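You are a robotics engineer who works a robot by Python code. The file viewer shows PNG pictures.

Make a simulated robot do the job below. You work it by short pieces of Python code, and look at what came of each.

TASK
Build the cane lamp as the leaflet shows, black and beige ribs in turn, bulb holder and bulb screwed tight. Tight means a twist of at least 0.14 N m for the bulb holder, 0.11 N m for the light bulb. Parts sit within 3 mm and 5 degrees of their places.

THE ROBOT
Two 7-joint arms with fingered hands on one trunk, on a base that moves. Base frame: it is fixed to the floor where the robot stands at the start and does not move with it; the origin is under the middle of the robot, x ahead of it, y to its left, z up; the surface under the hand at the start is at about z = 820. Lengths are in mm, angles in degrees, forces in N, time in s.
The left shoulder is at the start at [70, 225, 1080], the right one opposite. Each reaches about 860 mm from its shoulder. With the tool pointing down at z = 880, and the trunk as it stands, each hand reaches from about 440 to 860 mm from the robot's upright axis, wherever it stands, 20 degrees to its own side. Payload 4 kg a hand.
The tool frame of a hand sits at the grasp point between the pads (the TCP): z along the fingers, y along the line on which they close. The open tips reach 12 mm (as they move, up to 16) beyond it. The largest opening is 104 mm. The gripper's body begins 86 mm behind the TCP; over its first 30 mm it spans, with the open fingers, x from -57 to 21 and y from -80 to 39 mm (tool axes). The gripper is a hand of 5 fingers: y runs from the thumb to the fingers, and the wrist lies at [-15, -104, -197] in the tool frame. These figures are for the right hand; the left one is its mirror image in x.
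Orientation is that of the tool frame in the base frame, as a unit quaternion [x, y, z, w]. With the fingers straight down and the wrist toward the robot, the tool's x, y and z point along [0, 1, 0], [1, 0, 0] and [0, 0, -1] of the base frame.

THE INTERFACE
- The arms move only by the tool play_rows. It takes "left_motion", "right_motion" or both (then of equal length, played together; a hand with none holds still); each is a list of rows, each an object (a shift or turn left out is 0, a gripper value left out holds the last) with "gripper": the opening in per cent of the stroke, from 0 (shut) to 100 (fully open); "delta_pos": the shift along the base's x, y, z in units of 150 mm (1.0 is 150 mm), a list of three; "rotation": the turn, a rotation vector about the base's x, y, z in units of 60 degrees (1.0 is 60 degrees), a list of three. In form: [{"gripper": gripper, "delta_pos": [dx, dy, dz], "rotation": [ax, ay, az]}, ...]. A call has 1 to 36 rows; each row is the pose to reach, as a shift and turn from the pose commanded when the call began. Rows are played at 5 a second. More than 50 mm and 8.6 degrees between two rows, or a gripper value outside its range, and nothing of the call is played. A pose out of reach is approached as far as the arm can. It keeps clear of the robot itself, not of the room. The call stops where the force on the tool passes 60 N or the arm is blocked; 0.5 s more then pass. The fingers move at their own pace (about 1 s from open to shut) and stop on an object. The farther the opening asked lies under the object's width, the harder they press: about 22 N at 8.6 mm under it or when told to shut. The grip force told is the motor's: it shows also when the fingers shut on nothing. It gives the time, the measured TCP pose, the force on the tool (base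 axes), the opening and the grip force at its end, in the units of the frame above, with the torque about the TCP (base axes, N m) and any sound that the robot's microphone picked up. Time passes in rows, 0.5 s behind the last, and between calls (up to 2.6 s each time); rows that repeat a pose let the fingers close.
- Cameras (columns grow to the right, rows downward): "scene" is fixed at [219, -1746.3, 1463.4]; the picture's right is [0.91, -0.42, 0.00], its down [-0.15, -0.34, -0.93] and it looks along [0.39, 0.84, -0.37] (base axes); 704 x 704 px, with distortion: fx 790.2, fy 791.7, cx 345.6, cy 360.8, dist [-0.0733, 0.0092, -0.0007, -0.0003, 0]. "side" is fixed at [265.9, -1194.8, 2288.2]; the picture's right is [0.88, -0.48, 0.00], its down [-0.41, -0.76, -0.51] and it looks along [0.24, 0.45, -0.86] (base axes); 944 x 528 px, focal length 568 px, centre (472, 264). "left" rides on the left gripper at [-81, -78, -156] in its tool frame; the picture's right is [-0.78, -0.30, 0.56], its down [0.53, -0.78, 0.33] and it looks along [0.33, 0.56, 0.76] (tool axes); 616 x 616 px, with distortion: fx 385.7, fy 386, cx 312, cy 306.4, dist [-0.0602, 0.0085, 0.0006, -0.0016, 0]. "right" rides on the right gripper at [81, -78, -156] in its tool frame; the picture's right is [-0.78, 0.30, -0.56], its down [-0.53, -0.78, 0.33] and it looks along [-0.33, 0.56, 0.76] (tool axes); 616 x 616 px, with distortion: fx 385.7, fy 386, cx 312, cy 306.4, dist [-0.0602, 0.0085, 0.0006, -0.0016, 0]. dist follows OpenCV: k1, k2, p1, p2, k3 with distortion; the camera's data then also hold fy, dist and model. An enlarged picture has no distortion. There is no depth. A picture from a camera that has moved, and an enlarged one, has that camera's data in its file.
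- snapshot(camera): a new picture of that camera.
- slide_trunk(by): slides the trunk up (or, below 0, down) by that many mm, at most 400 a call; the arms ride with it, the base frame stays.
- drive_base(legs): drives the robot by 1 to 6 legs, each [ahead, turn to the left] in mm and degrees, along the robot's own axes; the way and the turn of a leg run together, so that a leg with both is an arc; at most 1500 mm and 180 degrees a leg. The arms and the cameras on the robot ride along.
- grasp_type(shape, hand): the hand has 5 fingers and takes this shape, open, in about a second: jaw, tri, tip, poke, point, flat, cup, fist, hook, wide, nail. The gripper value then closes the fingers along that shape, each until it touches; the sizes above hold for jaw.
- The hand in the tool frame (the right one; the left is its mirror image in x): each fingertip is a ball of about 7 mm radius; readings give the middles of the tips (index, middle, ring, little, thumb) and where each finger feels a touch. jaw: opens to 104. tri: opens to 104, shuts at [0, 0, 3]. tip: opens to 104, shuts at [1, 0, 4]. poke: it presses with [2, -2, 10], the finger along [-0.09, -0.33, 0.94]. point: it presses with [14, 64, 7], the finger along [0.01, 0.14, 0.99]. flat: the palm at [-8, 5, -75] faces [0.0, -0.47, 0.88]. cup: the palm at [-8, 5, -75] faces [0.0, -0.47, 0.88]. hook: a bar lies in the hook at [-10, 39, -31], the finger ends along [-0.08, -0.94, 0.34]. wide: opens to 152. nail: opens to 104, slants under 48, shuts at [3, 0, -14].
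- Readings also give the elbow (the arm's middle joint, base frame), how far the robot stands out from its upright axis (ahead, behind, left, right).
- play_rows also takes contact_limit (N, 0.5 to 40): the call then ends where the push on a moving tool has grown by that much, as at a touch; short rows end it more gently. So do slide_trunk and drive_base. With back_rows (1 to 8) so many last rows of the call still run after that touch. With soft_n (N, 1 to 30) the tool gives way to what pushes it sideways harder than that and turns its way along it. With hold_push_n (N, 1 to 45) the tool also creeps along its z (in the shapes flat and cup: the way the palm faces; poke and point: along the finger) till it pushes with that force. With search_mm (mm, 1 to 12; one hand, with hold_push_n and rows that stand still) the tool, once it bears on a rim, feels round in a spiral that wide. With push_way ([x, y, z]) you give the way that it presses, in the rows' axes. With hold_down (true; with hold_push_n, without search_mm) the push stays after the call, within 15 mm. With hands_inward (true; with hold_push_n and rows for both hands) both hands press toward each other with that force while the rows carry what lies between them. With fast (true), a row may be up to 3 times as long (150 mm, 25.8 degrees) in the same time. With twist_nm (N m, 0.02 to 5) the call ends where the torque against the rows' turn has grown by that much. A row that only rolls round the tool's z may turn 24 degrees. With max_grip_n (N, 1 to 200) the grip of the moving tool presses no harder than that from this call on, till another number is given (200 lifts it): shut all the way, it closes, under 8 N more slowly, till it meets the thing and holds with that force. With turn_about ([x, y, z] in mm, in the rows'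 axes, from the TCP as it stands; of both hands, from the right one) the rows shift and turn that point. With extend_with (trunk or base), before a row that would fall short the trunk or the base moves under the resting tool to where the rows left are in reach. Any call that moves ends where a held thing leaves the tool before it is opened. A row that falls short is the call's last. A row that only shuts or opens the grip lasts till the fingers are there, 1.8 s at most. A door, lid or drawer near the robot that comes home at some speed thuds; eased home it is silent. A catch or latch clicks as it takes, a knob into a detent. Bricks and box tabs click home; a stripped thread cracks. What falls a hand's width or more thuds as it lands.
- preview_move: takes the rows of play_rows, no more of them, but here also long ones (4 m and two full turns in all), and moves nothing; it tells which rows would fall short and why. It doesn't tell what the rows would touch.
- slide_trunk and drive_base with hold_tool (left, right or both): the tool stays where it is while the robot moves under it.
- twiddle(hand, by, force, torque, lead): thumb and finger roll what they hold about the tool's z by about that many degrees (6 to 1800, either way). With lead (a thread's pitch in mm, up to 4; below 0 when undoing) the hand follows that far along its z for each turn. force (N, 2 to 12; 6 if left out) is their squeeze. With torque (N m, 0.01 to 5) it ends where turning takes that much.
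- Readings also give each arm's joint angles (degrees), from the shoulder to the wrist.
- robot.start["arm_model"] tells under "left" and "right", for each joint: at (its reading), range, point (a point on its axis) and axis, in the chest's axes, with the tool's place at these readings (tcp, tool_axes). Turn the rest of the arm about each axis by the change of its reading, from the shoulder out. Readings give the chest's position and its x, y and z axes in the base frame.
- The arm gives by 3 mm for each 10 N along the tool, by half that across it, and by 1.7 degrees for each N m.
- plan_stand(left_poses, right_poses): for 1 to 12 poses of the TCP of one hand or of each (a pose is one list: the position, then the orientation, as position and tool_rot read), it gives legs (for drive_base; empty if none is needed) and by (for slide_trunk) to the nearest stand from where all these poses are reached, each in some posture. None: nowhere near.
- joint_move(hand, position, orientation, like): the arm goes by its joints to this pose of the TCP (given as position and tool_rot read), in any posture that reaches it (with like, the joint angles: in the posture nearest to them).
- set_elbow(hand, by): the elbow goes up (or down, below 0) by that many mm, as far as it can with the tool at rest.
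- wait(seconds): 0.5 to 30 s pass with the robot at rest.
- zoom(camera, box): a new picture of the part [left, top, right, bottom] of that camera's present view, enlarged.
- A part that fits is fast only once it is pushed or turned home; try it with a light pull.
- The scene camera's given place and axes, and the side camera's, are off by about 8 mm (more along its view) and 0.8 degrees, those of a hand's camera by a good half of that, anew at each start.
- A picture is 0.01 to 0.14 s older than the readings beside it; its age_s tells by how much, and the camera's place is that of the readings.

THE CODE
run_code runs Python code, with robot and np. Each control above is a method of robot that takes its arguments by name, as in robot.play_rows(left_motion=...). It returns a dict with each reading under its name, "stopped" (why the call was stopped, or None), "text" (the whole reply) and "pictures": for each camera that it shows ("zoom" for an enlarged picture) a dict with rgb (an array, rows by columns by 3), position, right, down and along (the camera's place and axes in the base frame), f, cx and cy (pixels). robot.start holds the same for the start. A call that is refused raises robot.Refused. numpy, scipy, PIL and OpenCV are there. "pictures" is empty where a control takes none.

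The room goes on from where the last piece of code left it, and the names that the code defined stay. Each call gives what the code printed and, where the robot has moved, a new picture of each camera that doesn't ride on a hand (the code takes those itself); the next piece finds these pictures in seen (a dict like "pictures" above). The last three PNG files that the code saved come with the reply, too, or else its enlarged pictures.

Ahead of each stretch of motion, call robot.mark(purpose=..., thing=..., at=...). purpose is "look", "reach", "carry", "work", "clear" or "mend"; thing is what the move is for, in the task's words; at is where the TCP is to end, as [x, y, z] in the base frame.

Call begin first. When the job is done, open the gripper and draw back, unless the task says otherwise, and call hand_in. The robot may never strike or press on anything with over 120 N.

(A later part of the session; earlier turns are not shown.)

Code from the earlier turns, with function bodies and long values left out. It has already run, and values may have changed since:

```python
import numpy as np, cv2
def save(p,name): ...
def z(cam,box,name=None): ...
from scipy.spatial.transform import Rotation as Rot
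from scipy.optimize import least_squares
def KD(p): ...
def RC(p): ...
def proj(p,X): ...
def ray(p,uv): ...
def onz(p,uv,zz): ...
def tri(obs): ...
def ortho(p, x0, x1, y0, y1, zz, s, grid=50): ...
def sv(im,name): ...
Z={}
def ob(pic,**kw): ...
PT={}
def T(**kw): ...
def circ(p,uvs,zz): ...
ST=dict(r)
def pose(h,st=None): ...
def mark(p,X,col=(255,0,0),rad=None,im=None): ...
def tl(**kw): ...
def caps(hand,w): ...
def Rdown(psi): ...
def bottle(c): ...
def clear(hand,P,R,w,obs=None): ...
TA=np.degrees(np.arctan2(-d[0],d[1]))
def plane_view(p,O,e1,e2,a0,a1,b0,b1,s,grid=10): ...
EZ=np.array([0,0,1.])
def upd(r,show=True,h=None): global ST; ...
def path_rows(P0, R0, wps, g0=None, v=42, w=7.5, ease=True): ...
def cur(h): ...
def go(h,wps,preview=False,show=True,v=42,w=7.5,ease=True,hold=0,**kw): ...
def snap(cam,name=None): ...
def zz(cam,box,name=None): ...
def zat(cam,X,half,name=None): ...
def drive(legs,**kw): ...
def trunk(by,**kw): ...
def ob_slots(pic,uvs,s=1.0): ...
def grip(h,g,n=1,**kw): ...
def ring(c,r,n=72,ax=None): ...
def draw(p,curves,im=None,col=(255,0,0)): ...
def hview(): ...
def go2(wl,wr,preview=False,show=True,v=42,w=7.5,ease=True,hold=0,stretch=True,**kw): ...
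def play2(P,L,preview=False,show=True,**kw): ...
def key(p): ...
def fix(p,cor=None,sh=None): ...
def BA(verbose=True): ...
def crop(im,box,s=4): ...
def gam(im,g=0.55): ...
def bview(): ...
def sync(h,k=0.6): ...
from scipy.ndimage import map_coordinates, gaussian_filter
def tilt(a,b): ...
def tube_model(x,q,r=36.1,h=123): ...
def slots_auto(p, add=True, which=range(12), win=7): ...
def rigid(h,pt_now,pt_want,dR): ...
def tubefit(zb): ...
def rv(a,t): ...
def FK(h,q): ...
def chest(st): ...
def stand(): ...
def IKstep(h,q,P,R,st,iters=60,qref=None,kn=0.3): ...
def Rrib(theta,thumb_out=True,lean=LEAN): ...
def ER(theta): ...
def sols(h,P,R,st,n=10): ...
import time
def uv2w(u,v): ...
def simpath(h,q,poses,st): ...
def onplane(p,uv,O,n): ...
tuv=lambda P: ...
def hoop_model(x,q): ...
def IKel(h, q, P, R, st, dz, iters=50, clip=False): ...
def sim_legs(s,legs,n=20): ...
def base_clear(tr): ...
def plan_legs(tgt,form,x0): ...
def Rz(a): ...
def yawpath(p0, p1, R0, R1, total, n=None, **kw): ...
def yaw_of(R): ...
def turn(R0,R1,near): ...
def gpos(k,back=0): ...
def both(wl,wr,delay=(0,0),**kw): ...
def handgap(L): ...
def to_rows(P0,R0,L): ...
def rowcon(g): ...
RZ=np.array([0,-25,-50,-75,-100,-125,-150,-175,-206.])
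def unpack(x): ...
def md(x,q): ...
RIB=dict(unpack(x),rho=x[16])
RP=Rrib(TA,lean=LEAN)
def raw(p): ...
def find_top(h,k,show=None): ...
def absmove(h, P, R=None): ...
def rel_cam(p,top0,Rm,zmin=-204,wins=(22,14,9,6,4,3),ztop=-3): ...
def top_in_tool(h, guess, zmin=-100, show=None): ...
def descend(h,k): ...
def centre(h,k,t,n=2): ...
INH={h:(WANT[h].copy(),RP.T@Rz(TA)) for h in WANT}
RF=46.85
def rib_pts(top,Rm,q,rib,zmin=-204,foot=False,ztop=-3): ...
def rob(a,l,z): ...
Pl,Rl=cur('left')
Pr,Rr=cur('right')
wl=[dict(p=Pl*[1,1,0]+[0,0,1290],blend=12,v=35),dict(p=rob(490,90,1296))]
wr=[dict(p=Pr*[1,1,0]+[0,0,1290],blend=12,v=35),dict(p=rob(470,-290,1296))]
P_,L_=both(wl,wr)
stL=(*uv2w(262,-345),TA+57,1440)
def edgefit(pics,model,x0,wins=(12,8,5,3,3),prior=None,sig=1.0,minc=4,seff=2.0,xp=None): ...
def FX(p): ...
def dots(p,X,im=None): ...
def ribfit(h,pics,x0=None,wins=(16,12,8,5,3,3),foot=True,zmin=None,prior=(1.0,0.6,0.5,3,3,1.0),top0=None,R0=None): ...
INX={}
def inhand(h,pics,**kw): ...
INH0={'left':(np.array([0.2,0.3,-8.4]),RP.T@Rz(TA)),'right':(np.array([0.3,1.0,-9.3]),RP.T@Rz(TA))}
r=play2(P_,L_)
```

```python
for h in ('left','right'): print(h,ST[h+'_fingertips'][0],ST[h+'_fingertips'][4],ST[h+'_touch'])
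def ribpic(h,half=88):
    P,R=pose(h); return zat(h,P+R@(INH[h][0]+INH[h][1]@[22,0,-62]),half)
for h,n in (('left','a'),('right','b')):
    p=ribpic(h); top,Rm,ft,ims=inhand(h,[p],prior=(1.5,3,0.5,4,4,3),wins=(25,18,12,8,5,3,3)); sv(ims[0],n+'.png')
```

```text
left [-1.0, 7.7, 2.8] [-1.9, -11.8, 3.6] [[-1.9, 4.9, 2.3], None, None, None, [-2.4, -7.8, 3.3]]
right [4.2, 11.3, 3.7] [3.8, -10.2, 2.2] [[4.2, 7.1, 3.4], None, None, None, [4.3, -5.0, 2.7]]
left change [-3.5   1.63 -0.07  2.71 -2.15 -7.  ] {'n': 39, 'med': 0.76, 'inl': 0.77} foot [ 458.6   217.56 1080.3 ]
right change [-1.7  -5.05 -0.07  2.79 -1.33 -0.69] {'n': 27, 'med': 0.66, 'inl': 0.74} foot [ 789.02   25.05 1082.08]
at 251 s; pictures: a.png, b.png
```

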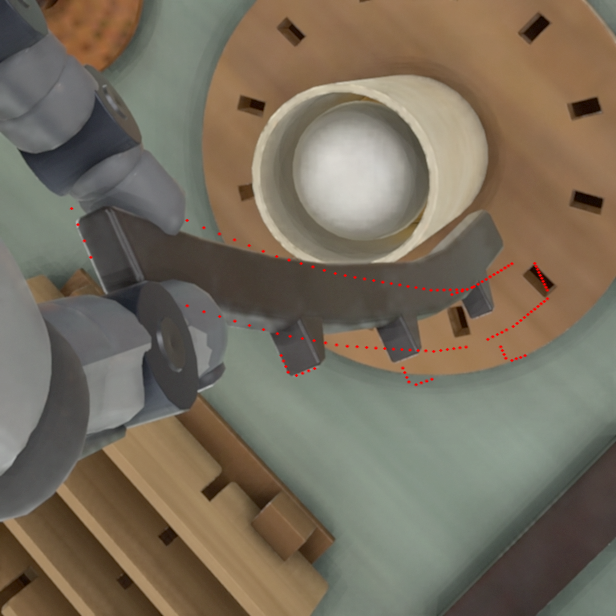

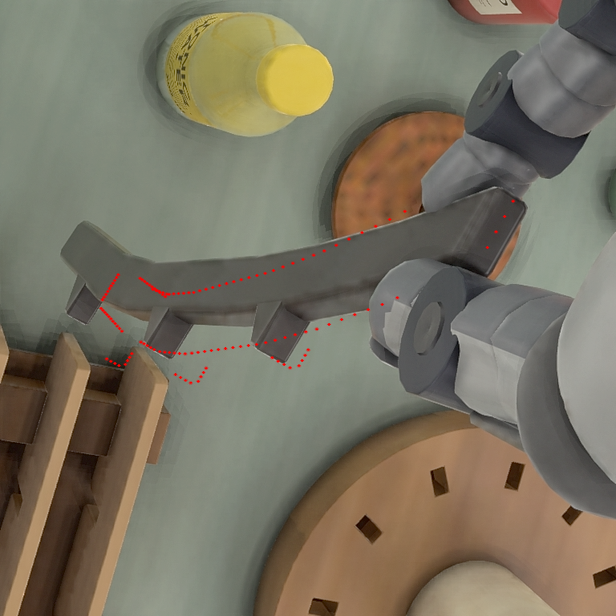

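```python
def gradims(p,sig=1.6):
    im=p['rgb'].astype(np.float32)**0.7*5.3
    return np.stack([np.stack([gaussian_filter(im[...,c],sig,order=o) for c in range(3)],-1) for o in ((0,1),(1,0))],0)
def escore(q,G,X,Tn,cap=6):
    uv=proj(q,X); t=proj(q,X+0.2*Tn)-uv; t/=np.linalg.norm(t,axis=1,keepdims=True)+1e-12; H_,W_=G.shape[1:3]
    ok=(uv[:,0]>0)&(uv[:,1]>0)&(uv[:,0]<W_-1)&(uv[:,1]<H_-1); i=np.round(uv[ok]).astype(int); t=t[ok]
    gx,gy=G[0][i[:,1],i[:,0]],G[1][i[:,1],i[:,0]]
    gn=np.linalg.norm(-t[:,1:]*gx+t[:,:1]*gy,axis=1); gt=np.linalg.norm(t[:,:1]*gx+t[:,1:]*gy,axis=1)
    return np.clip(gn-gt,0,cap).sum()
def ribpose(h,x):
    P,R=pose(h); top0=P+R@INH0[h][0]; R0=R@INH0[h][1]; pv=R0@np.array([4.6,0,-11.])
    dR=R0@Rot.from_rotvec(np.radians(x[3:])).as_matrix()@R0.T; return top0+pv-dR@pv+R0@x[:3],dR@R0
def tipshift(h):
    # where the pinch lies now, as a shift in the rib's axes
    f=np.array(ST[h+'_fingertips']); m=(f[0]+f[4])/2-[0,0,3.4]; m[2]=0
    return INH0[h][1].T@(m-INH0[h][0]*[1,1,0])
def ribsearch(h,pics,xc,span=8,step=0.5):
    Q=[FX(p) for p in pics]; G=[gradims(p,2.2) for p in pics]; res=[]
    for a in np.arange(-span,span+0.01,step):
        for b in np.arange(-span,span+0.01,step):
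            x=xc+[0,0,0,a,b,0]; ps=ribpose(h,x)
            res.append((sum(escore(q,g,*rib_pts(*ps,q,RIB,zmin=RIB['zf']+3,foot=True,ztop=-60)) for q,g in zip(Q,G)),x))
    res.sort(key=lambda r:-r[0]); return res
def inhand(h,pics,span=0,prior=(0.9,0.7,0.6,10,10,2.0),quiet=False):
    xp=np.r_[tipshift(h),0,0,0]; xc=np.r_[xp[:3],INX[h][3:]] if h in INX else xp
    cands=[xc]
    if span:
        cands=[]
        for s_,x in ribsearch(h,pics,xc,span):
            if all(np.abs(x-c)[3:5].max()>1.2 for c in cands): cands.append(x)
            if len(cands)==3: break
    md=lambda x,q:rib_pts(*ribpose(h,x),q,RIB,zmin=RIB['zf']+3,foot=True,ztop=-22); G=[gradims(p,1.2) for p in pics]; best=None
    for c in cands:
        x,inf=edgefit(pics,md,c,wins=(12,9,6,4,3,3),prior=np.array(prior,float),xp=xp)
        sc=sum(escore(FX(p),g,*md(x,FX(p))) for p,g in zip(pics,G))
        if best is None or sc>best[0]: best=(sc,x,inf)
    sc,x,inf=best; top,Rm=ribpose(h,x); ft=top+Rm@[RF,0,RIB['zf']]; P,R=pose(h); INH[h]=((top-P)@R,R.T@Rm); INX[h]=x
    if not quiet: print(h,'t=%.1f'%ST['time'],'change',x,inf,round(sc),'foot',ft)
    return top,Rm,ft,[dots(p,md(x,FX(p))[0],gam(p['rgb'],0.7)) for p in pics]
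INX.clear()
for h,n in (('left','a'),('right','b')):
    p=ribpic(h); top,Rm,ft,ims=inhand(h,[p],span=8); sv(ims[0],n+'.png')
p=zat('scene',(top+ft)/2,65); sv(dots(p,rib_pts(top,Rm,fix(p),RIB,zmin=-223,foot=True)[0]),'c.png')
```

```text
left t=250.9 change [ 0.28  1.69  0.9   1.19  3.57 -6.91] {'n': 117, 'med': 0.49, 'inl': 0.93} 643 foot [ 460.01  199.07 1077.24]
right t=250.9 change [-0.09 -3.49  0.04 -2.26  0.92 -0.88] {'n': 118, 'med': 0.45, 'inl': 0.92} 639 foot [ 805.25   15.56 1080.36]
at 251 s; pictures: a.png, b.png, c.png
```

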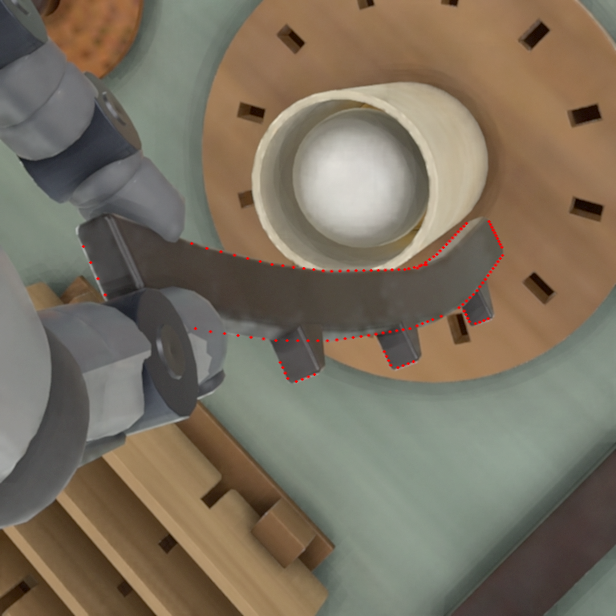

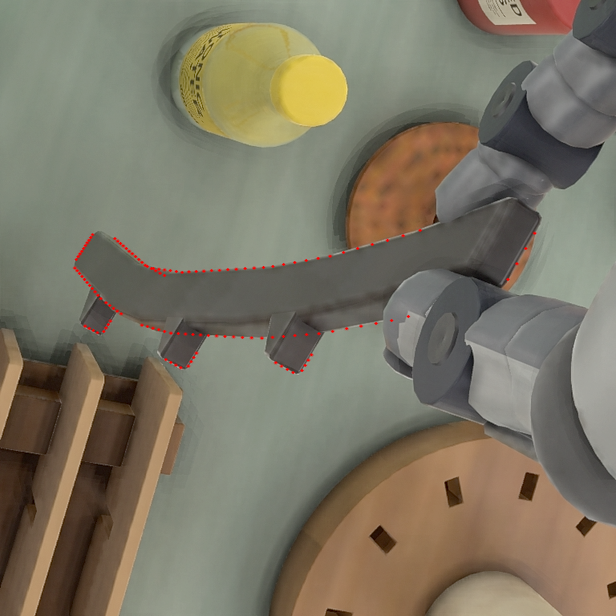

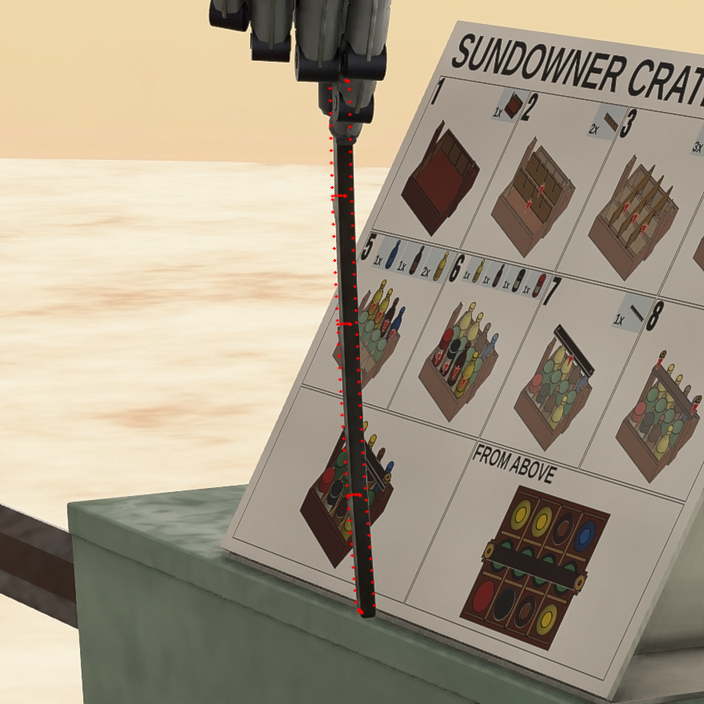

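```python
SL=np.array([PT[f's{i}'] for i in range(12)]); C=SL.mean(0)
SA0=np.mean([((np.degrees(np.arctan2(*(SL[i]-C)[1::-1]))+30*i+180)%360-180) for i in range(12)]); SR=np.hypot(*(SL-C)[:,:2].T).mean(); print(C,SA0,SR)
def slot(th):
    a=th+(SA0-65); return C+SR*ER(a),a
FOOT=np.array([RF,0,RIB['zf']])
def toolfor(h,ft,a,pitch=1.0):
    Rm=Rz(a)@tilt(0,pitch); R=Rm@INH[h][1].T; return np.array(ft)-R@(INH[h][0]+INH[h][1]@FOOT),R
def slot_model(c,a,hl=6.9,hw=3.9):
    e1=ER(a); e2=np.cross(EZ,e1); t=np.linspace(-0.8,0.8,6)[:,None]
    return np.vstack([c+e1*hl*t+e2*hw,c+e1*hl*t-e2*hw,c+e2*hw*t[1:-1]+e1*hl,c+e2*hw*t[1:-1]-e1*hl]),np.vstack([np.tile(e1,(12,1)),np.tile(e2,(8,1))])
FILLED=[]
def base_model(x,q,skip=()):
    X=[];Tn=[];M=[]
    for th in range(5,360,30):
        c,a=slot(th); c=C+Rz(x[2])@(c-C)+[x[0],x[1],0]; m=slot_model(c,a+x[2]); X.append(m[0]);Tn.append(m[1])
        d=q['position']-c; t=np.clip(((C-c)[:2]@d[:2])/(d[:2]@d[:2]),0,124/d[2]); hid=np.linalg.norm((c+t*d-C)[:2])<44
        M.append(np.full(20,not(hid or th in FILLED or th in skip)))
    th=np.linspace(0,2*np.pi,72,endpoint=False); X.append(C+[x[0],x[1],-0.3]+BR*np.c_[np.cos(th),np.sin(th),0*th]); Tn.append(np.c_[-np.sin(th),np.cos(th),0*th])
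    M.append((np.c_[np.cos(th),np.sin(th)]@(q['position']-C)[:2])<BR-5)
    return np.vstack(X),np.vstack(Tn),np.concatenate(M)
for k in ('Le','h_side','t_right'):
    p=Z[k]; th=np.linspace(0,2*np.pi,90); far=(np.c_[np.cos(th),np.sin(th)]@(fix(p)['position']-C)[:2])<95
    x,inf=edgefit([p],lambda x,q:(C+[0,0,-0.3]+x[0]*np.c_[np.cos(th),np.sin(th),0*th],np.c_[-np.sin(th),np.cos(th),0*th],far),[104.],wins=(10,6,3)); print(k,x,inf)
BR=float(x[0])
c,a=slot(125); Pt,Rt=toolfor('left',c+[0,0,14],a); P0,R0=cur('left')
wp=yawpath(P0,Pt+[0,0,110],R0,Rt,turn(R0,Rt,45))+[dict(p=Pt,v=25)]
r=go('left',wp,preview=True)
if 'every row' in r['text']:
    go('left',wp); print(ST['left_fingertips'][0],ST['left_fingertips'][4])
    p=ribpic('left'); top,Rm,ft,ims=inhand('left',[p],span=4); sv(ims[0],'a.png')
    Z['i_sc']=zat('scene',c+[15,0,95],62); sv(dots(Z['i_sc'],rib_pts(top,Rm,fix(Z['i_sc']),RIB,zmin=-223,foot=True)[0]),'b.png')
    Z['i_r']=zat('right',c+[0,0,70],70); sv(dots(Z['i_r'],rib_pts(top,Rm,fix(Z['i_r']),RIB,zmin=-223,foot=True)[0]),'c.png'); Z['i_l']=p
```

```text
[509.58 153.57 853.95] 64.9583566574532 80.3790870306136
Le [103.81] {'n': 55, 'med': 0.21, 'inl': 1.0}
h_side [103.83] {'n': 47, 'med': 0.25, 'inl': 1.0}
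t_right [103.98] {'n': 55, 'med': 0.23, 'inl': 0.96}
13 rows; every row is in reach
left fingertips at the last pose, as now bent (base frame): [[490.0, 182.0, 1081.0], [507.0, 174.0, 1142.0], [520.0, 185.0, 1148.0], [530.0, 192.0, 1153.0], [476.0, 194.0, 1089.0]]
time: 254.0 | left_position: [485.7, 186.0, 1088.5] | left_tool_rot: [0.912, 0.348, -0.066, -0.207] | left_wrist_force: [-0.5, 1.2, 0.3] | left_moment: [0.0, 0.01, -0.01] | left_grip_width: 5.9 | left_grasp_force: 14.4 | left_touch: [[-2.5, 5.8, 3.6], -, -, -, [-3.5, -5.8, 3.8]] | left_joint angles: [72.9, 23.7, -88.9, 83.9, 83.6, -74.1, -52.2] | left joints allow a turn about the tool's z of: [130.0, -130.0] | robot x, y, heading: [313.5, -309.5, 62.6]
[-3.6, 9.3, 3.6] [-5.0, -10.7, 3.6]
left t=254.0 change [-0.73  5.13  0.26  2.63  6.17  0.93] {'n': 55, 'med': 0.91, 'inl': 0.71} 269 foot [458.84 201.02 867.83]
at 254 s; pictures: scene, side, a.png, b.png, c.png
```

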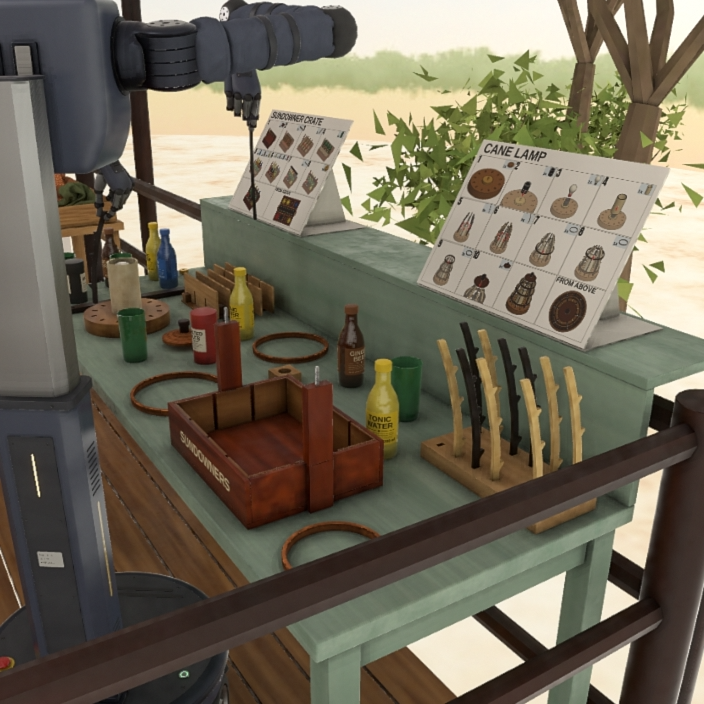

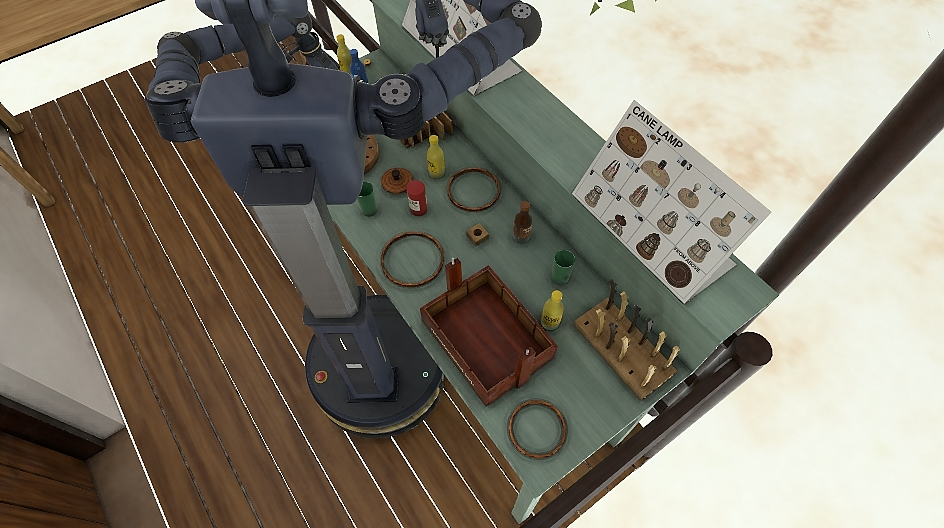

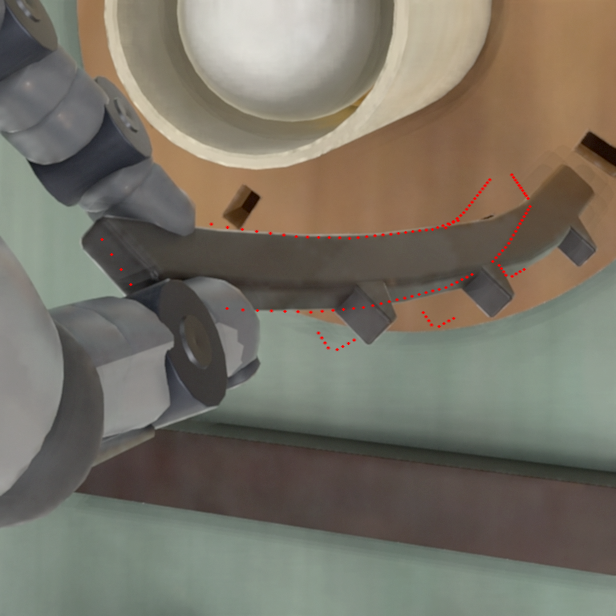

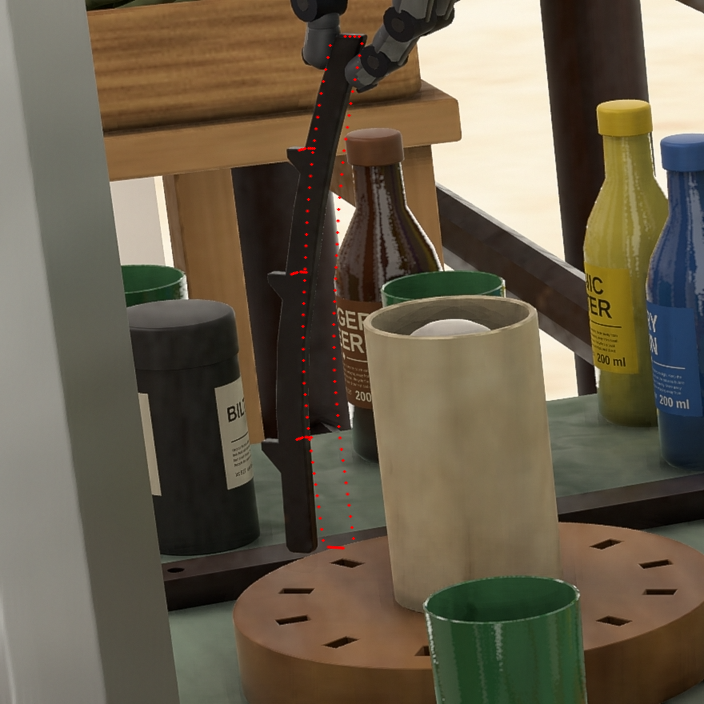

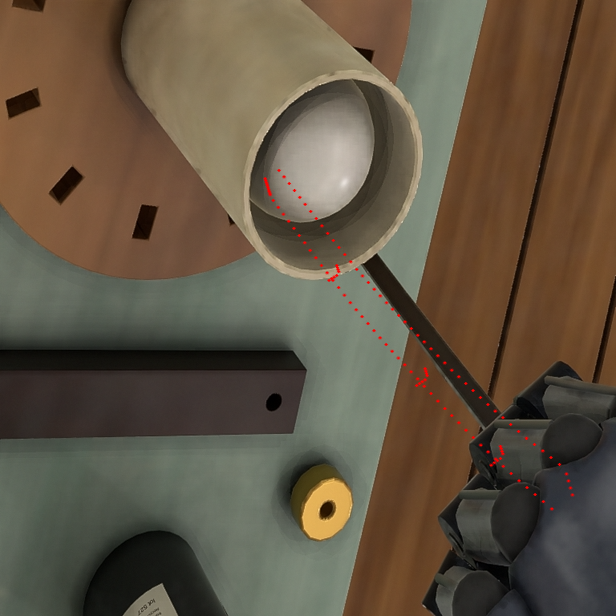

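```python
for h in ('left','right'): print(h,ST[h+'_fingertips'][0],ST[h+'_fingertips'][4],ST[h+'_touch'],ST[h+'_grip_width'])
P,R=pose('left'); R0=R@INH0['left'][1]
# hand-picked points: barb corners and the foot
def ribpts_fit(h,obs,xp=None):
    xp=np.r_[tipshift(h),0,0,0]
    def res(x):
        top,Rm=ribpose(h,x); return np.r_[np.concatenate([(proj(FX(p),top+Rm@np.array(l,float))[0]-uv)/2 for p,l,uv in obs]),(x-xp)/[1.5,1.5,1,15,15,15]]
    s=least_squares(res,xp); return s.x,s.fun
bz,bo=RIB['bz'],RIB['bo']
x,f=ribpts_fit('left',[(Z['i_l'],(bo[0],0,bz[0]),(383,335)),(Z['i_l'],(bo[1],0,bz[1]),(505,308)),(Z['i_l'],(bo[2],0,bz[2]),(585,258)),(Z['i_l'],(0,0,0),(120,255)),(Z['i_sc'],(RF,0,-226),(301,549)),(Z['i_sc'],(0,0,0),(349,37))]); print(x,f)
INX['left']=x
top,Rm,ft,ims=inhand('left',[Z['i_l'],Z['i_sc']],prior=(1.5,1.5,0.8,10,10,15)); sv(ims[0],'a.png'); sv(ims[1],'b.png')
a_=zat('left',P,40)['rgb']; b_=zat('right',pose('right')[0],40)['rgb']; sv(np.hstack([gam(a_),gam(b_)]),'c.png')
```

```text
left [-3.6, 9.3, 3.6] [-5.0, -10.7, 3.6] [[-2.5, 5.8, 3.6], None, None, None, [-3.5, -5.8, 3.8]] 5.9
right [4.2, 11.3, 3.7] [3.8, -10.2, 2.2] [[3.9, 6.6, 3.3], None, None, None, [4.0, -6.3, 2.9]] 8.1
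[-0.39  4.68  0.59  4.89  3.49 14.03] [-0.93 -1.44 -1.19 -0.22  1.25  0.7   1.25  1.1   0.06 -0.33  0.34 -0.53 -0.88  0.12  0.21  0.33  0.23  0.94]
left t=254.0 change [-0.05  3.94 -0.34  5.23  3.69 13.63] {'n': 224, 'med': 0.5, 'inl': 0.97} 1254 foot [442.21 195.33 869.3 ]
at 254 s; pictures: a.png, b.png, c.png
```

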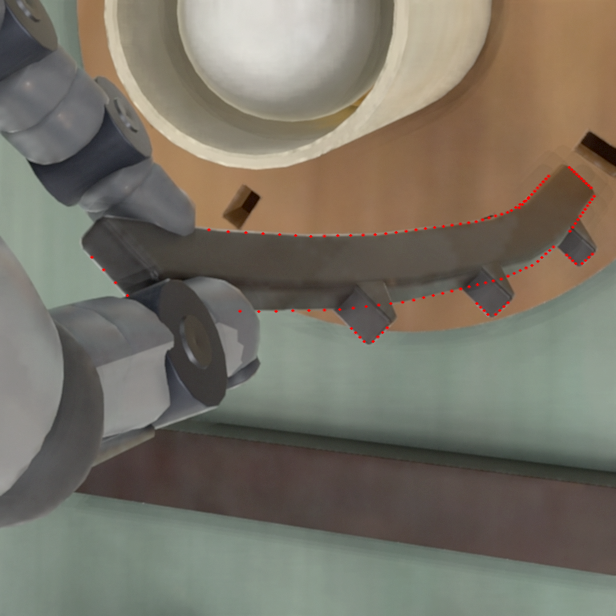

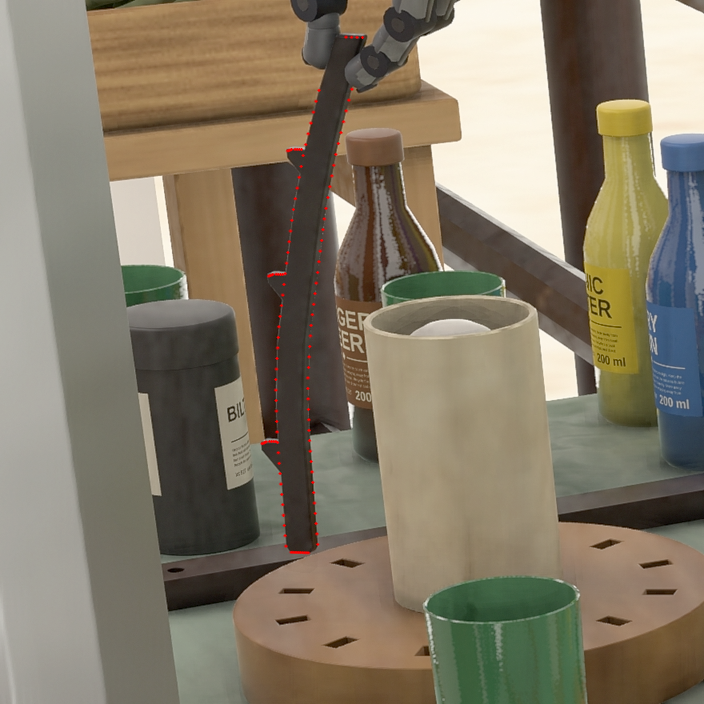

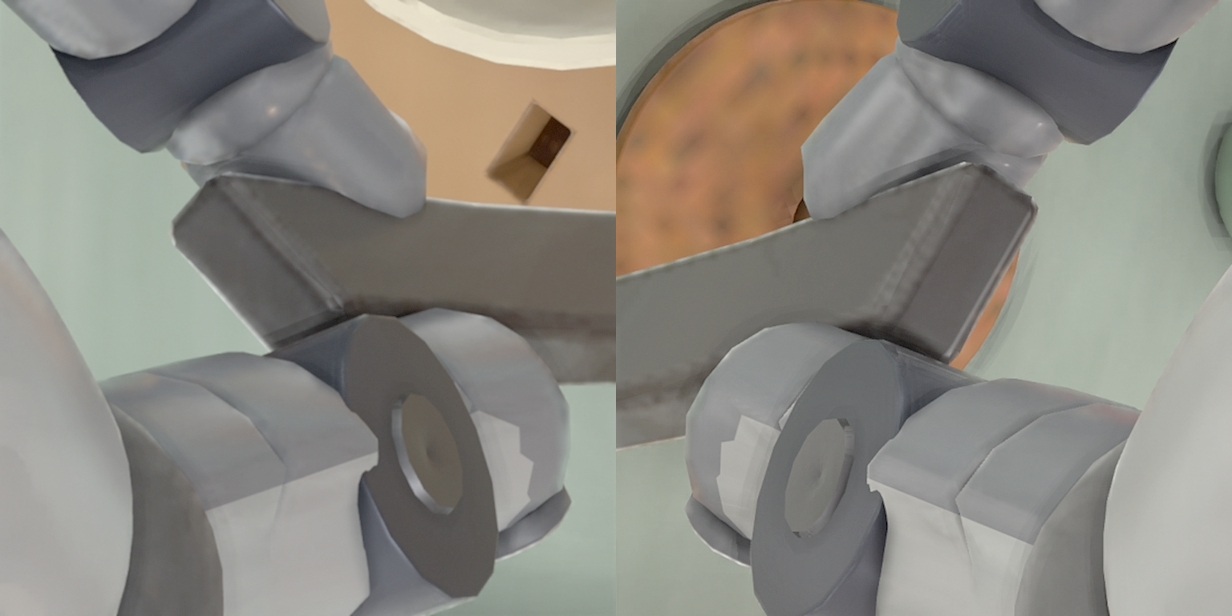

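```python
robot.mark(purpose='mend',thing='black rib',at=pose('left')[0].round().tolist())
r=robot.play_rows(left_motion=[{'gripper':0}]*3,right_motion=[{'gripper':0}]*3,max_grip_n=6); upd(r)
def inhand2(h,extra=(),span=6,tw=(-12,-6,0,6,12),name='a.png',quiet=False):
    # search over twist too
    p=ribpic(h); pics=[p]+list(extra); xp=np.r_[tipshift(h),0,0,0]; xc=np.r_[xp[:3],INX[h][3:]] if h in INX else xp
    Q=[FX(p) for p in pics]; G=[gradims(p,2.2) for p in pics]; res=[]
    for t in tw:
        for a in np.arange(-span,span+0.01,0.6):
            for b in np.arange(-span,span+0.01,0.6):
                x=xc+[0,0,0,a-0.2*t,b,t]; ps=ribpose(h,x)
                res.append((sum(escore(q,g,*rib_pts(*ps,q,RIB,zmin=RIB['zf']+3,foot=True,ztop=-60)) for q,g in zip(Q,G)),x))
    res.sort(key=lambda r:-r[0]); cands=[]
    for s_,x in res:
        if all(np.abs((x-c)[3:]/[1,1,4]).max()>1.2 for c in cands): cands.append(x)
        if len(cands)==4: break
    md=lambda x,q:rib_pts(*ribpose(h,x),q,RIB,zmin=RIB['zf']+3,foot=True,ztop=-22); G=[gradims(p,1.2) for p in pics]; best=None
    for c in cands:
        x,inf=edgefit(pics,md,c,wins=(12,9,6,4,3,3),prior=np.array([1.0,1.0,0.6,10,10,10]),xp=xp)
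        sc=sum(escore(FX(p),g,*md(x,FX(p))) for p,g in zip(pics,G))
        if best is None or sc>best[0]: best=(sc,x,inf)
    sc,x,inf=best; top,Rm=ribpose(h,x); ft=top+Rm@FOOT; P,R=pose(h); INH[h]=((top-P)@R,R.T@Rm); INX[h]=x
    if not quiet: print(h,'t=%.1f'%ST['time'],'change',x,inf,round(sc),'foot',ft,'tips',ST[h+'_fingertips'][0],ST[h+'_fingertips'][4])
    if name: sv(dots(p,md(x,FX(p))[0],gam(p['rgb'],0.7)),name)
    return top,Rm,ft,p
t0=time.time(); inhand2('left',name='a.png'); inhand2('right',name='b.png'); print(time.time()-t0)
```

```text
time: 255.9 | left_position: [485.8, 186.0, 1085.0] | left_tool_rot: [0.911, 0.352, -0.066, -0.207] | left_wrist_force: [-0.5, 0.7, 0.1] | left_mean force: [-0.02, -0.04, -0.05] | left_moment: [0.0, -0.01, -0.01] | left_grip_width: 7.9 | left_grasp_force: 6.2 | left_touch: [[-1.3, 6.8, 3.4], -, -, -, [0.8, -6.5, 3.0]] | left_joint angles: [72.7, 23.6, -89.0, 83.5, 83.4, -73.9, -51.9] | right_position: [787.3, -23.5, 1299.0] | right_tool_rot: [0.978, -0.073, 0.013, -0.195] | right_wrist_force: [0.7, -0.3, -0.6] | right_mean force: [0.16, -0.03, -0.15] | right_moment: [0.01, -0.02, 0.01] | right_grip_width: 8.8 | right_grasp_force: 5.4 | right_touch: [[1.1, 7.0, 4.3], -, -, -, [0.3, -6.1, 2.8]] | right_joint angles: [101.5, 55.9, -91.8, 104.1, -74.2, 108.2, 31.4] | left joints allow a turn about the tool's z of: [130.0, -160.0] | right joints allow a turn about the tool's z of: [150.0, -190.0] | robot x, y, heading: [313.5, -309.5, 62.6]
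left t=255.9 change [-1.06  0.96  0.07  4.44  2.93  8.35] {'n': 117, 'med': 0.48, 'inl': 0.89} 651 foot [446.7  203.77 866.45] tips [-0.5, 9.8, 2.9] [-1.3, -10.5, 2.4]
right t=255.9 change [ 1.66 -1.21  0.12  1.16  2.25 -4.77] {'n': 118, 'med': 0.46, 'inl': 0.96} 645 foot [ 792.23   11.92 1079.58] tips [1.0, 10.9, 4.1] [1.8, -10.4, 2.7]
16.207521438598633
at 256 s; pictures: scene, side, a.png, b.png
```

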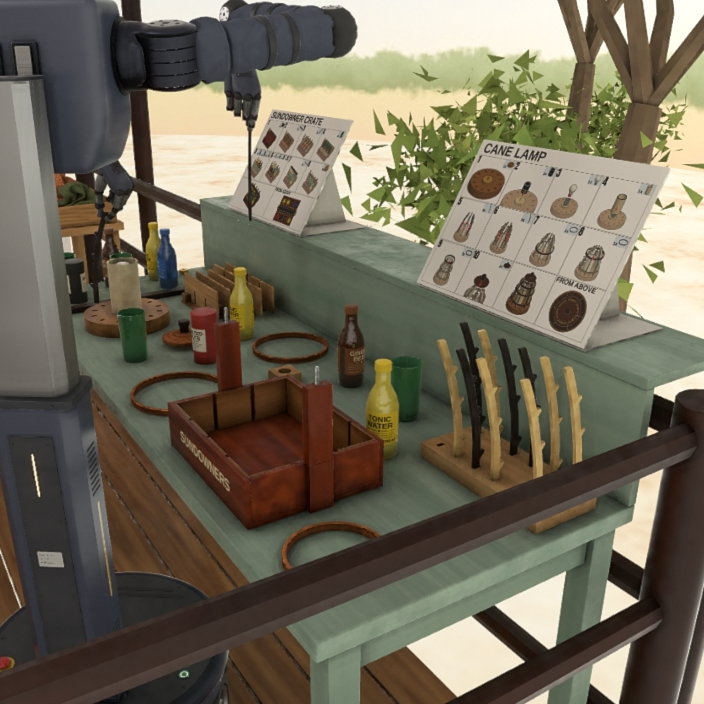

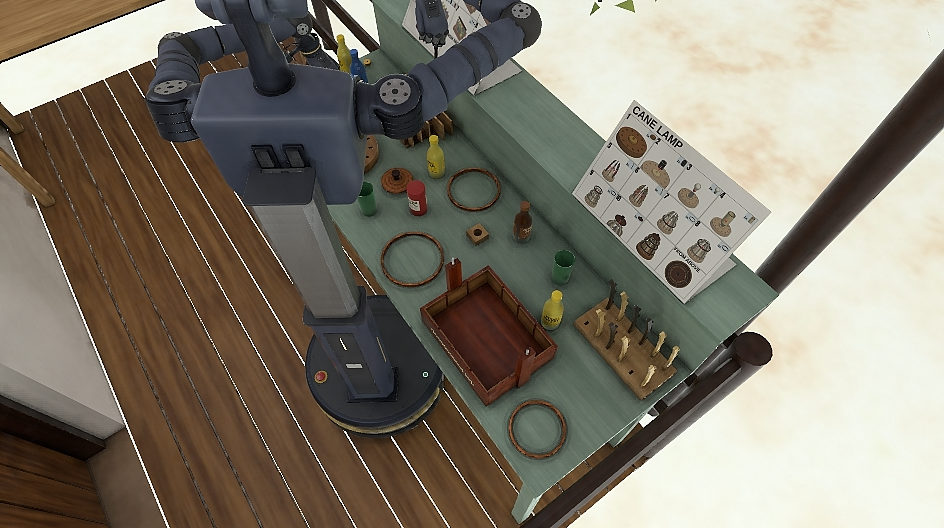

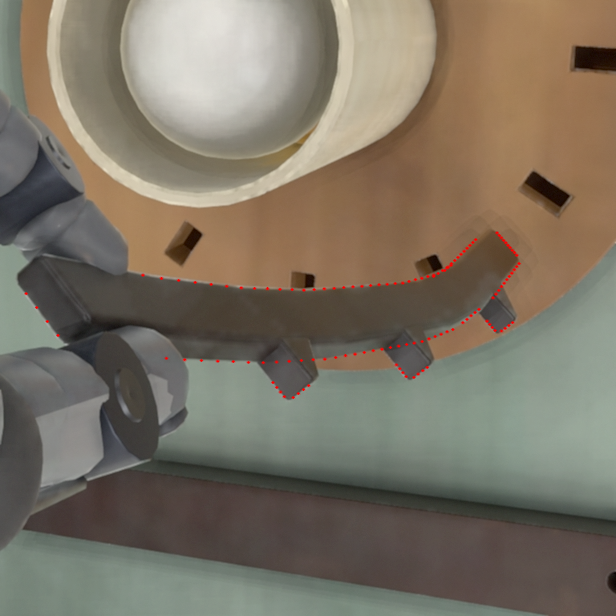

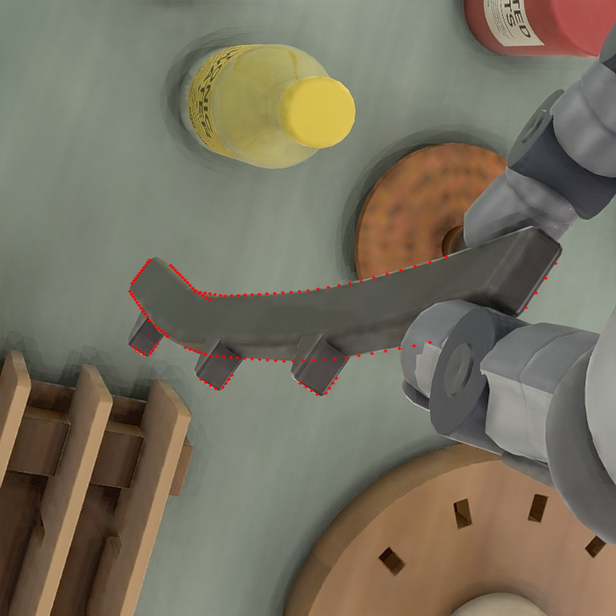

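```python
def base_in(h,th,show=None):
    p=zat(h,C+0.35*(slot(th)[0]-C),115)
    def md(x,q):
        X,Tn,M=base_model(x,q,skip=(th,)); return X+[0,0,x[3]],Tn,M
    x,inf=edgefit([p],md,np.zeros(4),wins=(12,8,5,3,3),prior=np.array([3,3,.3,2.]),minc=3)
    if show: X,_,M=md(x,fix(p)); sv(dots(p,X[M]),show)
    c,a=slot(th); c=C+Rz(x[2])@(c-C)+[x[0],x[1],x[3]]; print('base off',x,inf); return c,a+x[2]
def report(h,th,ft,Rm,c,a):
    e=Rz(a).T@(ft-c); ang=np.degrees(Rot.from_matrix((Rz(a)@tilt(0,1.0)).T@Rm).as_rotvec()); print('foot vs slot (out,side,up)',e,'angles',ang); return e,ang
def align(h,th,c,a,up,**kw):
    Pt,Rt=toolfor(h,c+[0,0,up],a); return go(h,[absmove(h,Pt,Rt)],show=False,**kw)
robot.mark(purpose='carry',thing='black rib',at=(C+36*ER(125)+[0,0,198]).round().tolist())
c,a=base_in('left',125,'c.png'); P,R=pose('left'); report('left',125,P+R@(INH['left'][0]+INH['left'][1]@FOOT),R@INH['left'][1],c,a)
align('left',125,c,a,8,v=10,w=3)
top,Rm,ft,p=inhand2('left',span=2.4,tw=(-4,0,4)); c,a=base_in('left',125); report('left',125,ft,Rm,c,a)
Z['i_sc']=zat('scene',c+[15,0,95],62); sv(dots(Z['i_sc'],rib_pts(top,Rm,fix(Z['i_sc']),RIB,zmin=-223,foot=True)[0]),'b.png')
```

```text
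base off [ 0.95 -0.9  -0.03 -0.34] {'n': 182, 'med': 0.26, 'inl': 0.92}
foot vs slot (out,side,up) [-1.94 23.07 12.84] angles [ 2.64 -0.32 15.46]
left t=257.6 change [-1.68  1.49 -0.15  6.19 -0.54  1.88] {'n': 118, 'med': 0.5, 'inl': 0.93} 652 foot [454.98 229.62 866.61] tips [-1.0, 9.7, 3.3] [0.3, -10.8, 3.2]
base off [ 0.38 -1.79 -0.08 -0.7 ] {'n': 195, 'med': 0.48, 'inl': 0.93}
foot vs slot (out,side,up) [14.92  0.59 13.36] angles [ 1.97 -4.08 -6.35]
at 258 s; pictures: scene, side, c.png, a.png, b.png
```

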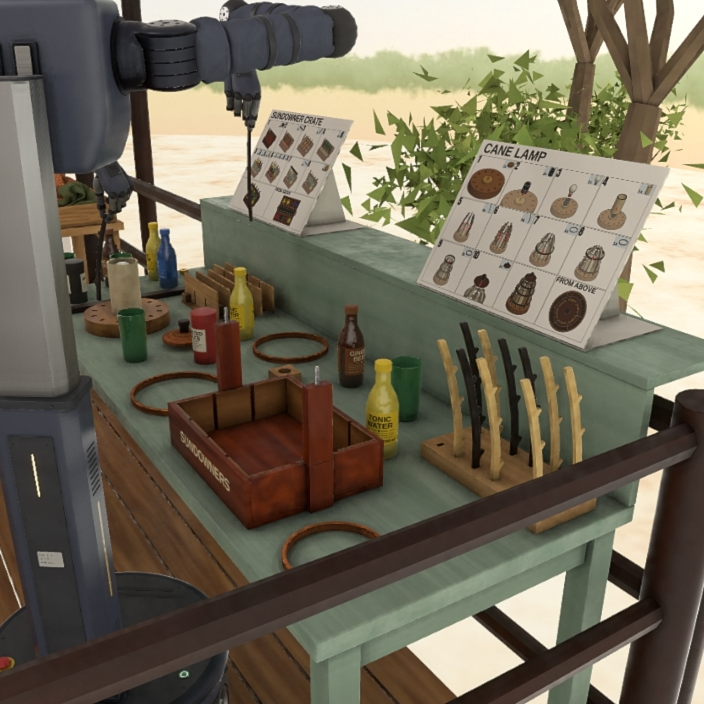

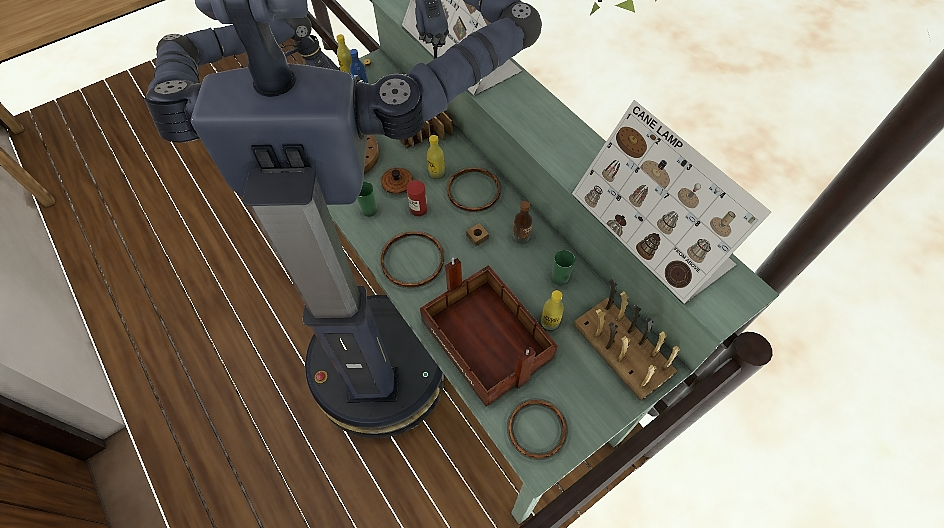

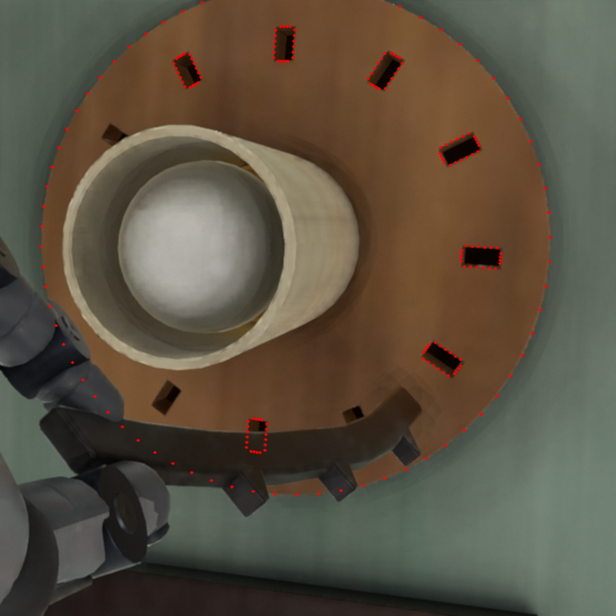

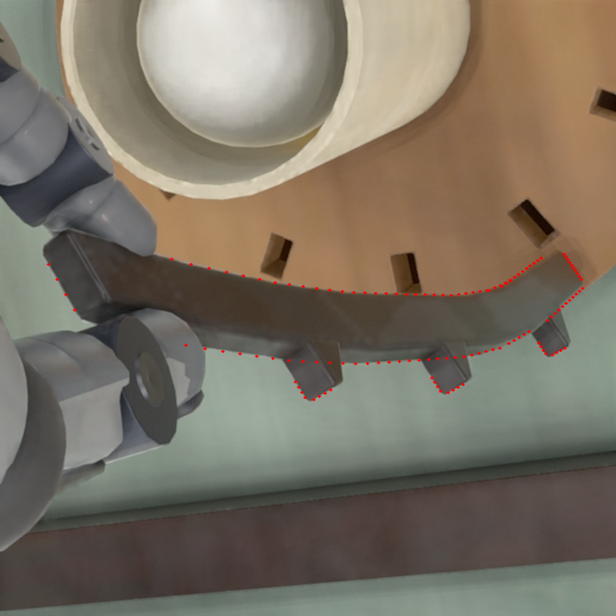

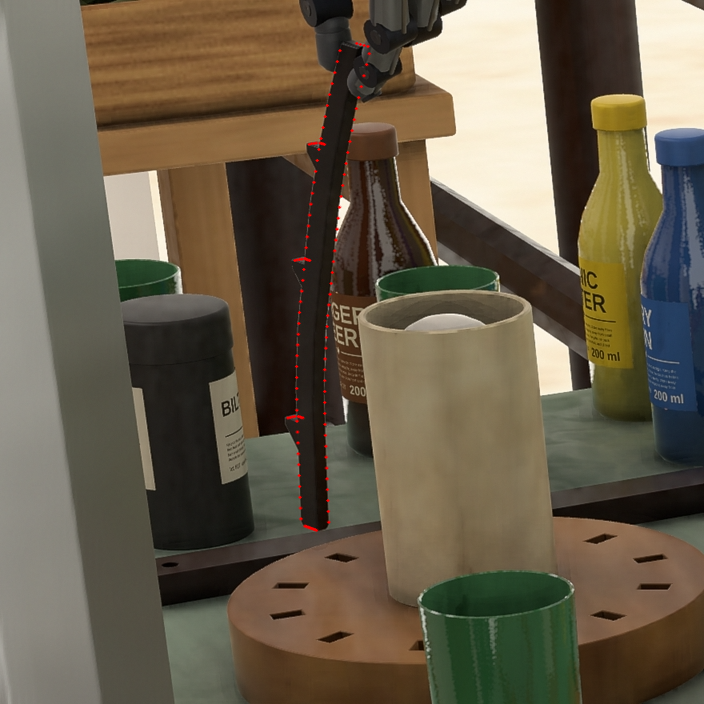

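```python
def quick(h,name=None):
    return inhand2(h,span=2.4,tw=(-5,0,5),name=name)
quick('right')
for i in range(2):
    r=robot.wait(seconds=1.0); upd(r,False); print(ST['left_grasp_force'],ST['right_grasp_force'],ST['left_grip_width'],ST['right_grip_width'])
    quick('left','a.png'); quick('right','b.png')
```

```text
right t=257.6 change [ 1.88 -0.33  0.39 -0.69  3.07  2.94] {'n': 117, 'med': 0.48, 'inl': 0.95} 651 foot [ 792.93    8.98 1079.37] tips [1.4, 10.9, 3.0] [0.6, -11.5, 2.6]
6.4 5.3 6.8 8.8
left t=258.6 change [-1.69  1.49 -0.11  6.12 -0.58  1.87] {'n': 116, 'med': 0.49, 'inl': 0.93} 668 foot [455.17 229.86 866.97] tips [-1.0, 9.7, 3.3] [0.3, -10.8, 3.2]
right t=258.6 change [ 1.65 -0.38  0.33 -0.49  2.19  2.58] {'n': 117, 'med': 0.48, 'inl': 0.93} 664 foot [ 792.68   12.   1079.91] tips [1.4, 11.1, 4.2] [0.6, -11.5, 2.6]
6.6 6.1 6.8 8.8
left t=259.6 change [-1.71  1.5  -0.13  6.11 -0.58  1.88] {'n': 116, 'med': 0.49, 'inl': 0.97} 670 foot [455.17 229.83 866.85] tips [-1.0, 9.7, 3.3] [0.3, -10.8, 3.2]
right t=259.6 change [ 1.63 -0.41  0.36 -0.51  2.13  2.57] {'n': 117, 'med': 0.46, 'inl': 0.95} 658 foot [ 792.78   12.18 1079.87] tips [1.4, 11.1, 4.2] [0.6, -11.5, 2.6]
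at 260 s; pictures: scene, side, a.png, b.png
```

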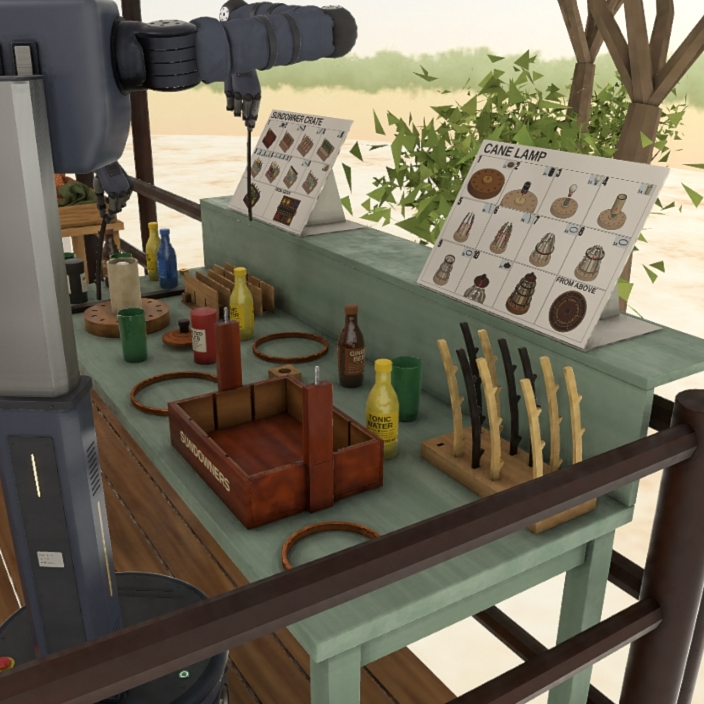

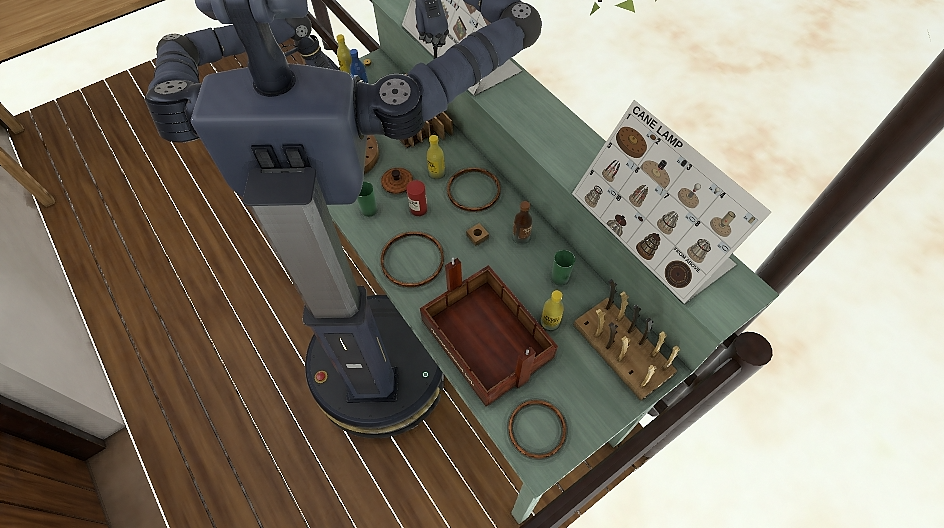

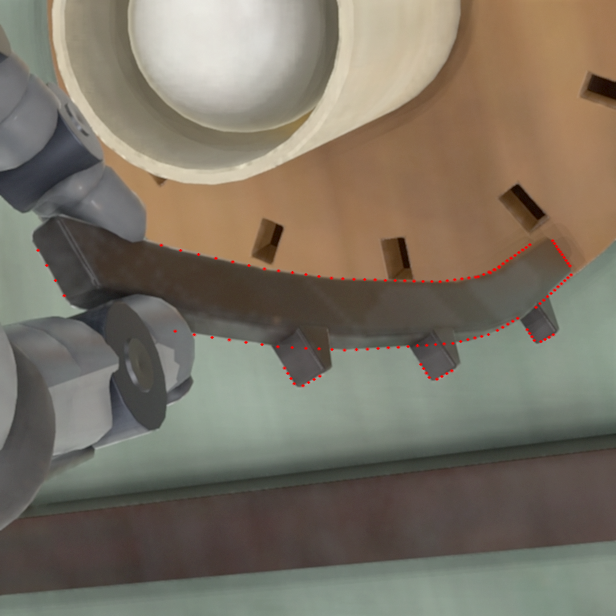

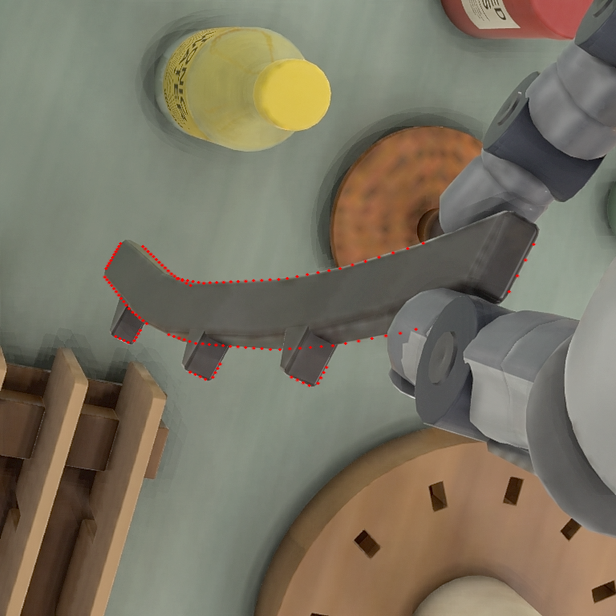

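```python
def look(h,th,name='a.png',span=2.4,tw=(-4,0,4)):
    top,Rm,ft,p=inhand2(h,span=span,tw=tw,name=name); c,a=base_in(h,th); e,ang=report(h,th,ft,Rm,c,a); return c,a,e,ang
c,a=base_in('left',125)
align('left',125,c,a,7,v=8,w=2.5)
c,a,e,ang=look('left',125)
```

```text
base off [ 0.15 -1.97  0.02 -0.89] {'n': 199, 'med': 0.26, 'inl': 0.94}
left t=260.9 change [-2.   -0.41  0.35  6.75 -0.79  0.04] {'n': 103, 'med': 0.49, 'inl': 0.93} 573 foot [463.89 219.9  860.24] tips [-1.0, 9.7, 3.3] [0.3, -10.8, 3.2]
base off [ 1.63 -1.93  0.09  1.57] {'n': 190, 'med': 0.27, 'inl': 0.97}
foot vs slot (out,side,up) [ 2.68 -0.47  4.72] angles [ 0.46 -0.19 -1.84]
at 261 s; pictures: scene, side, a.png
```

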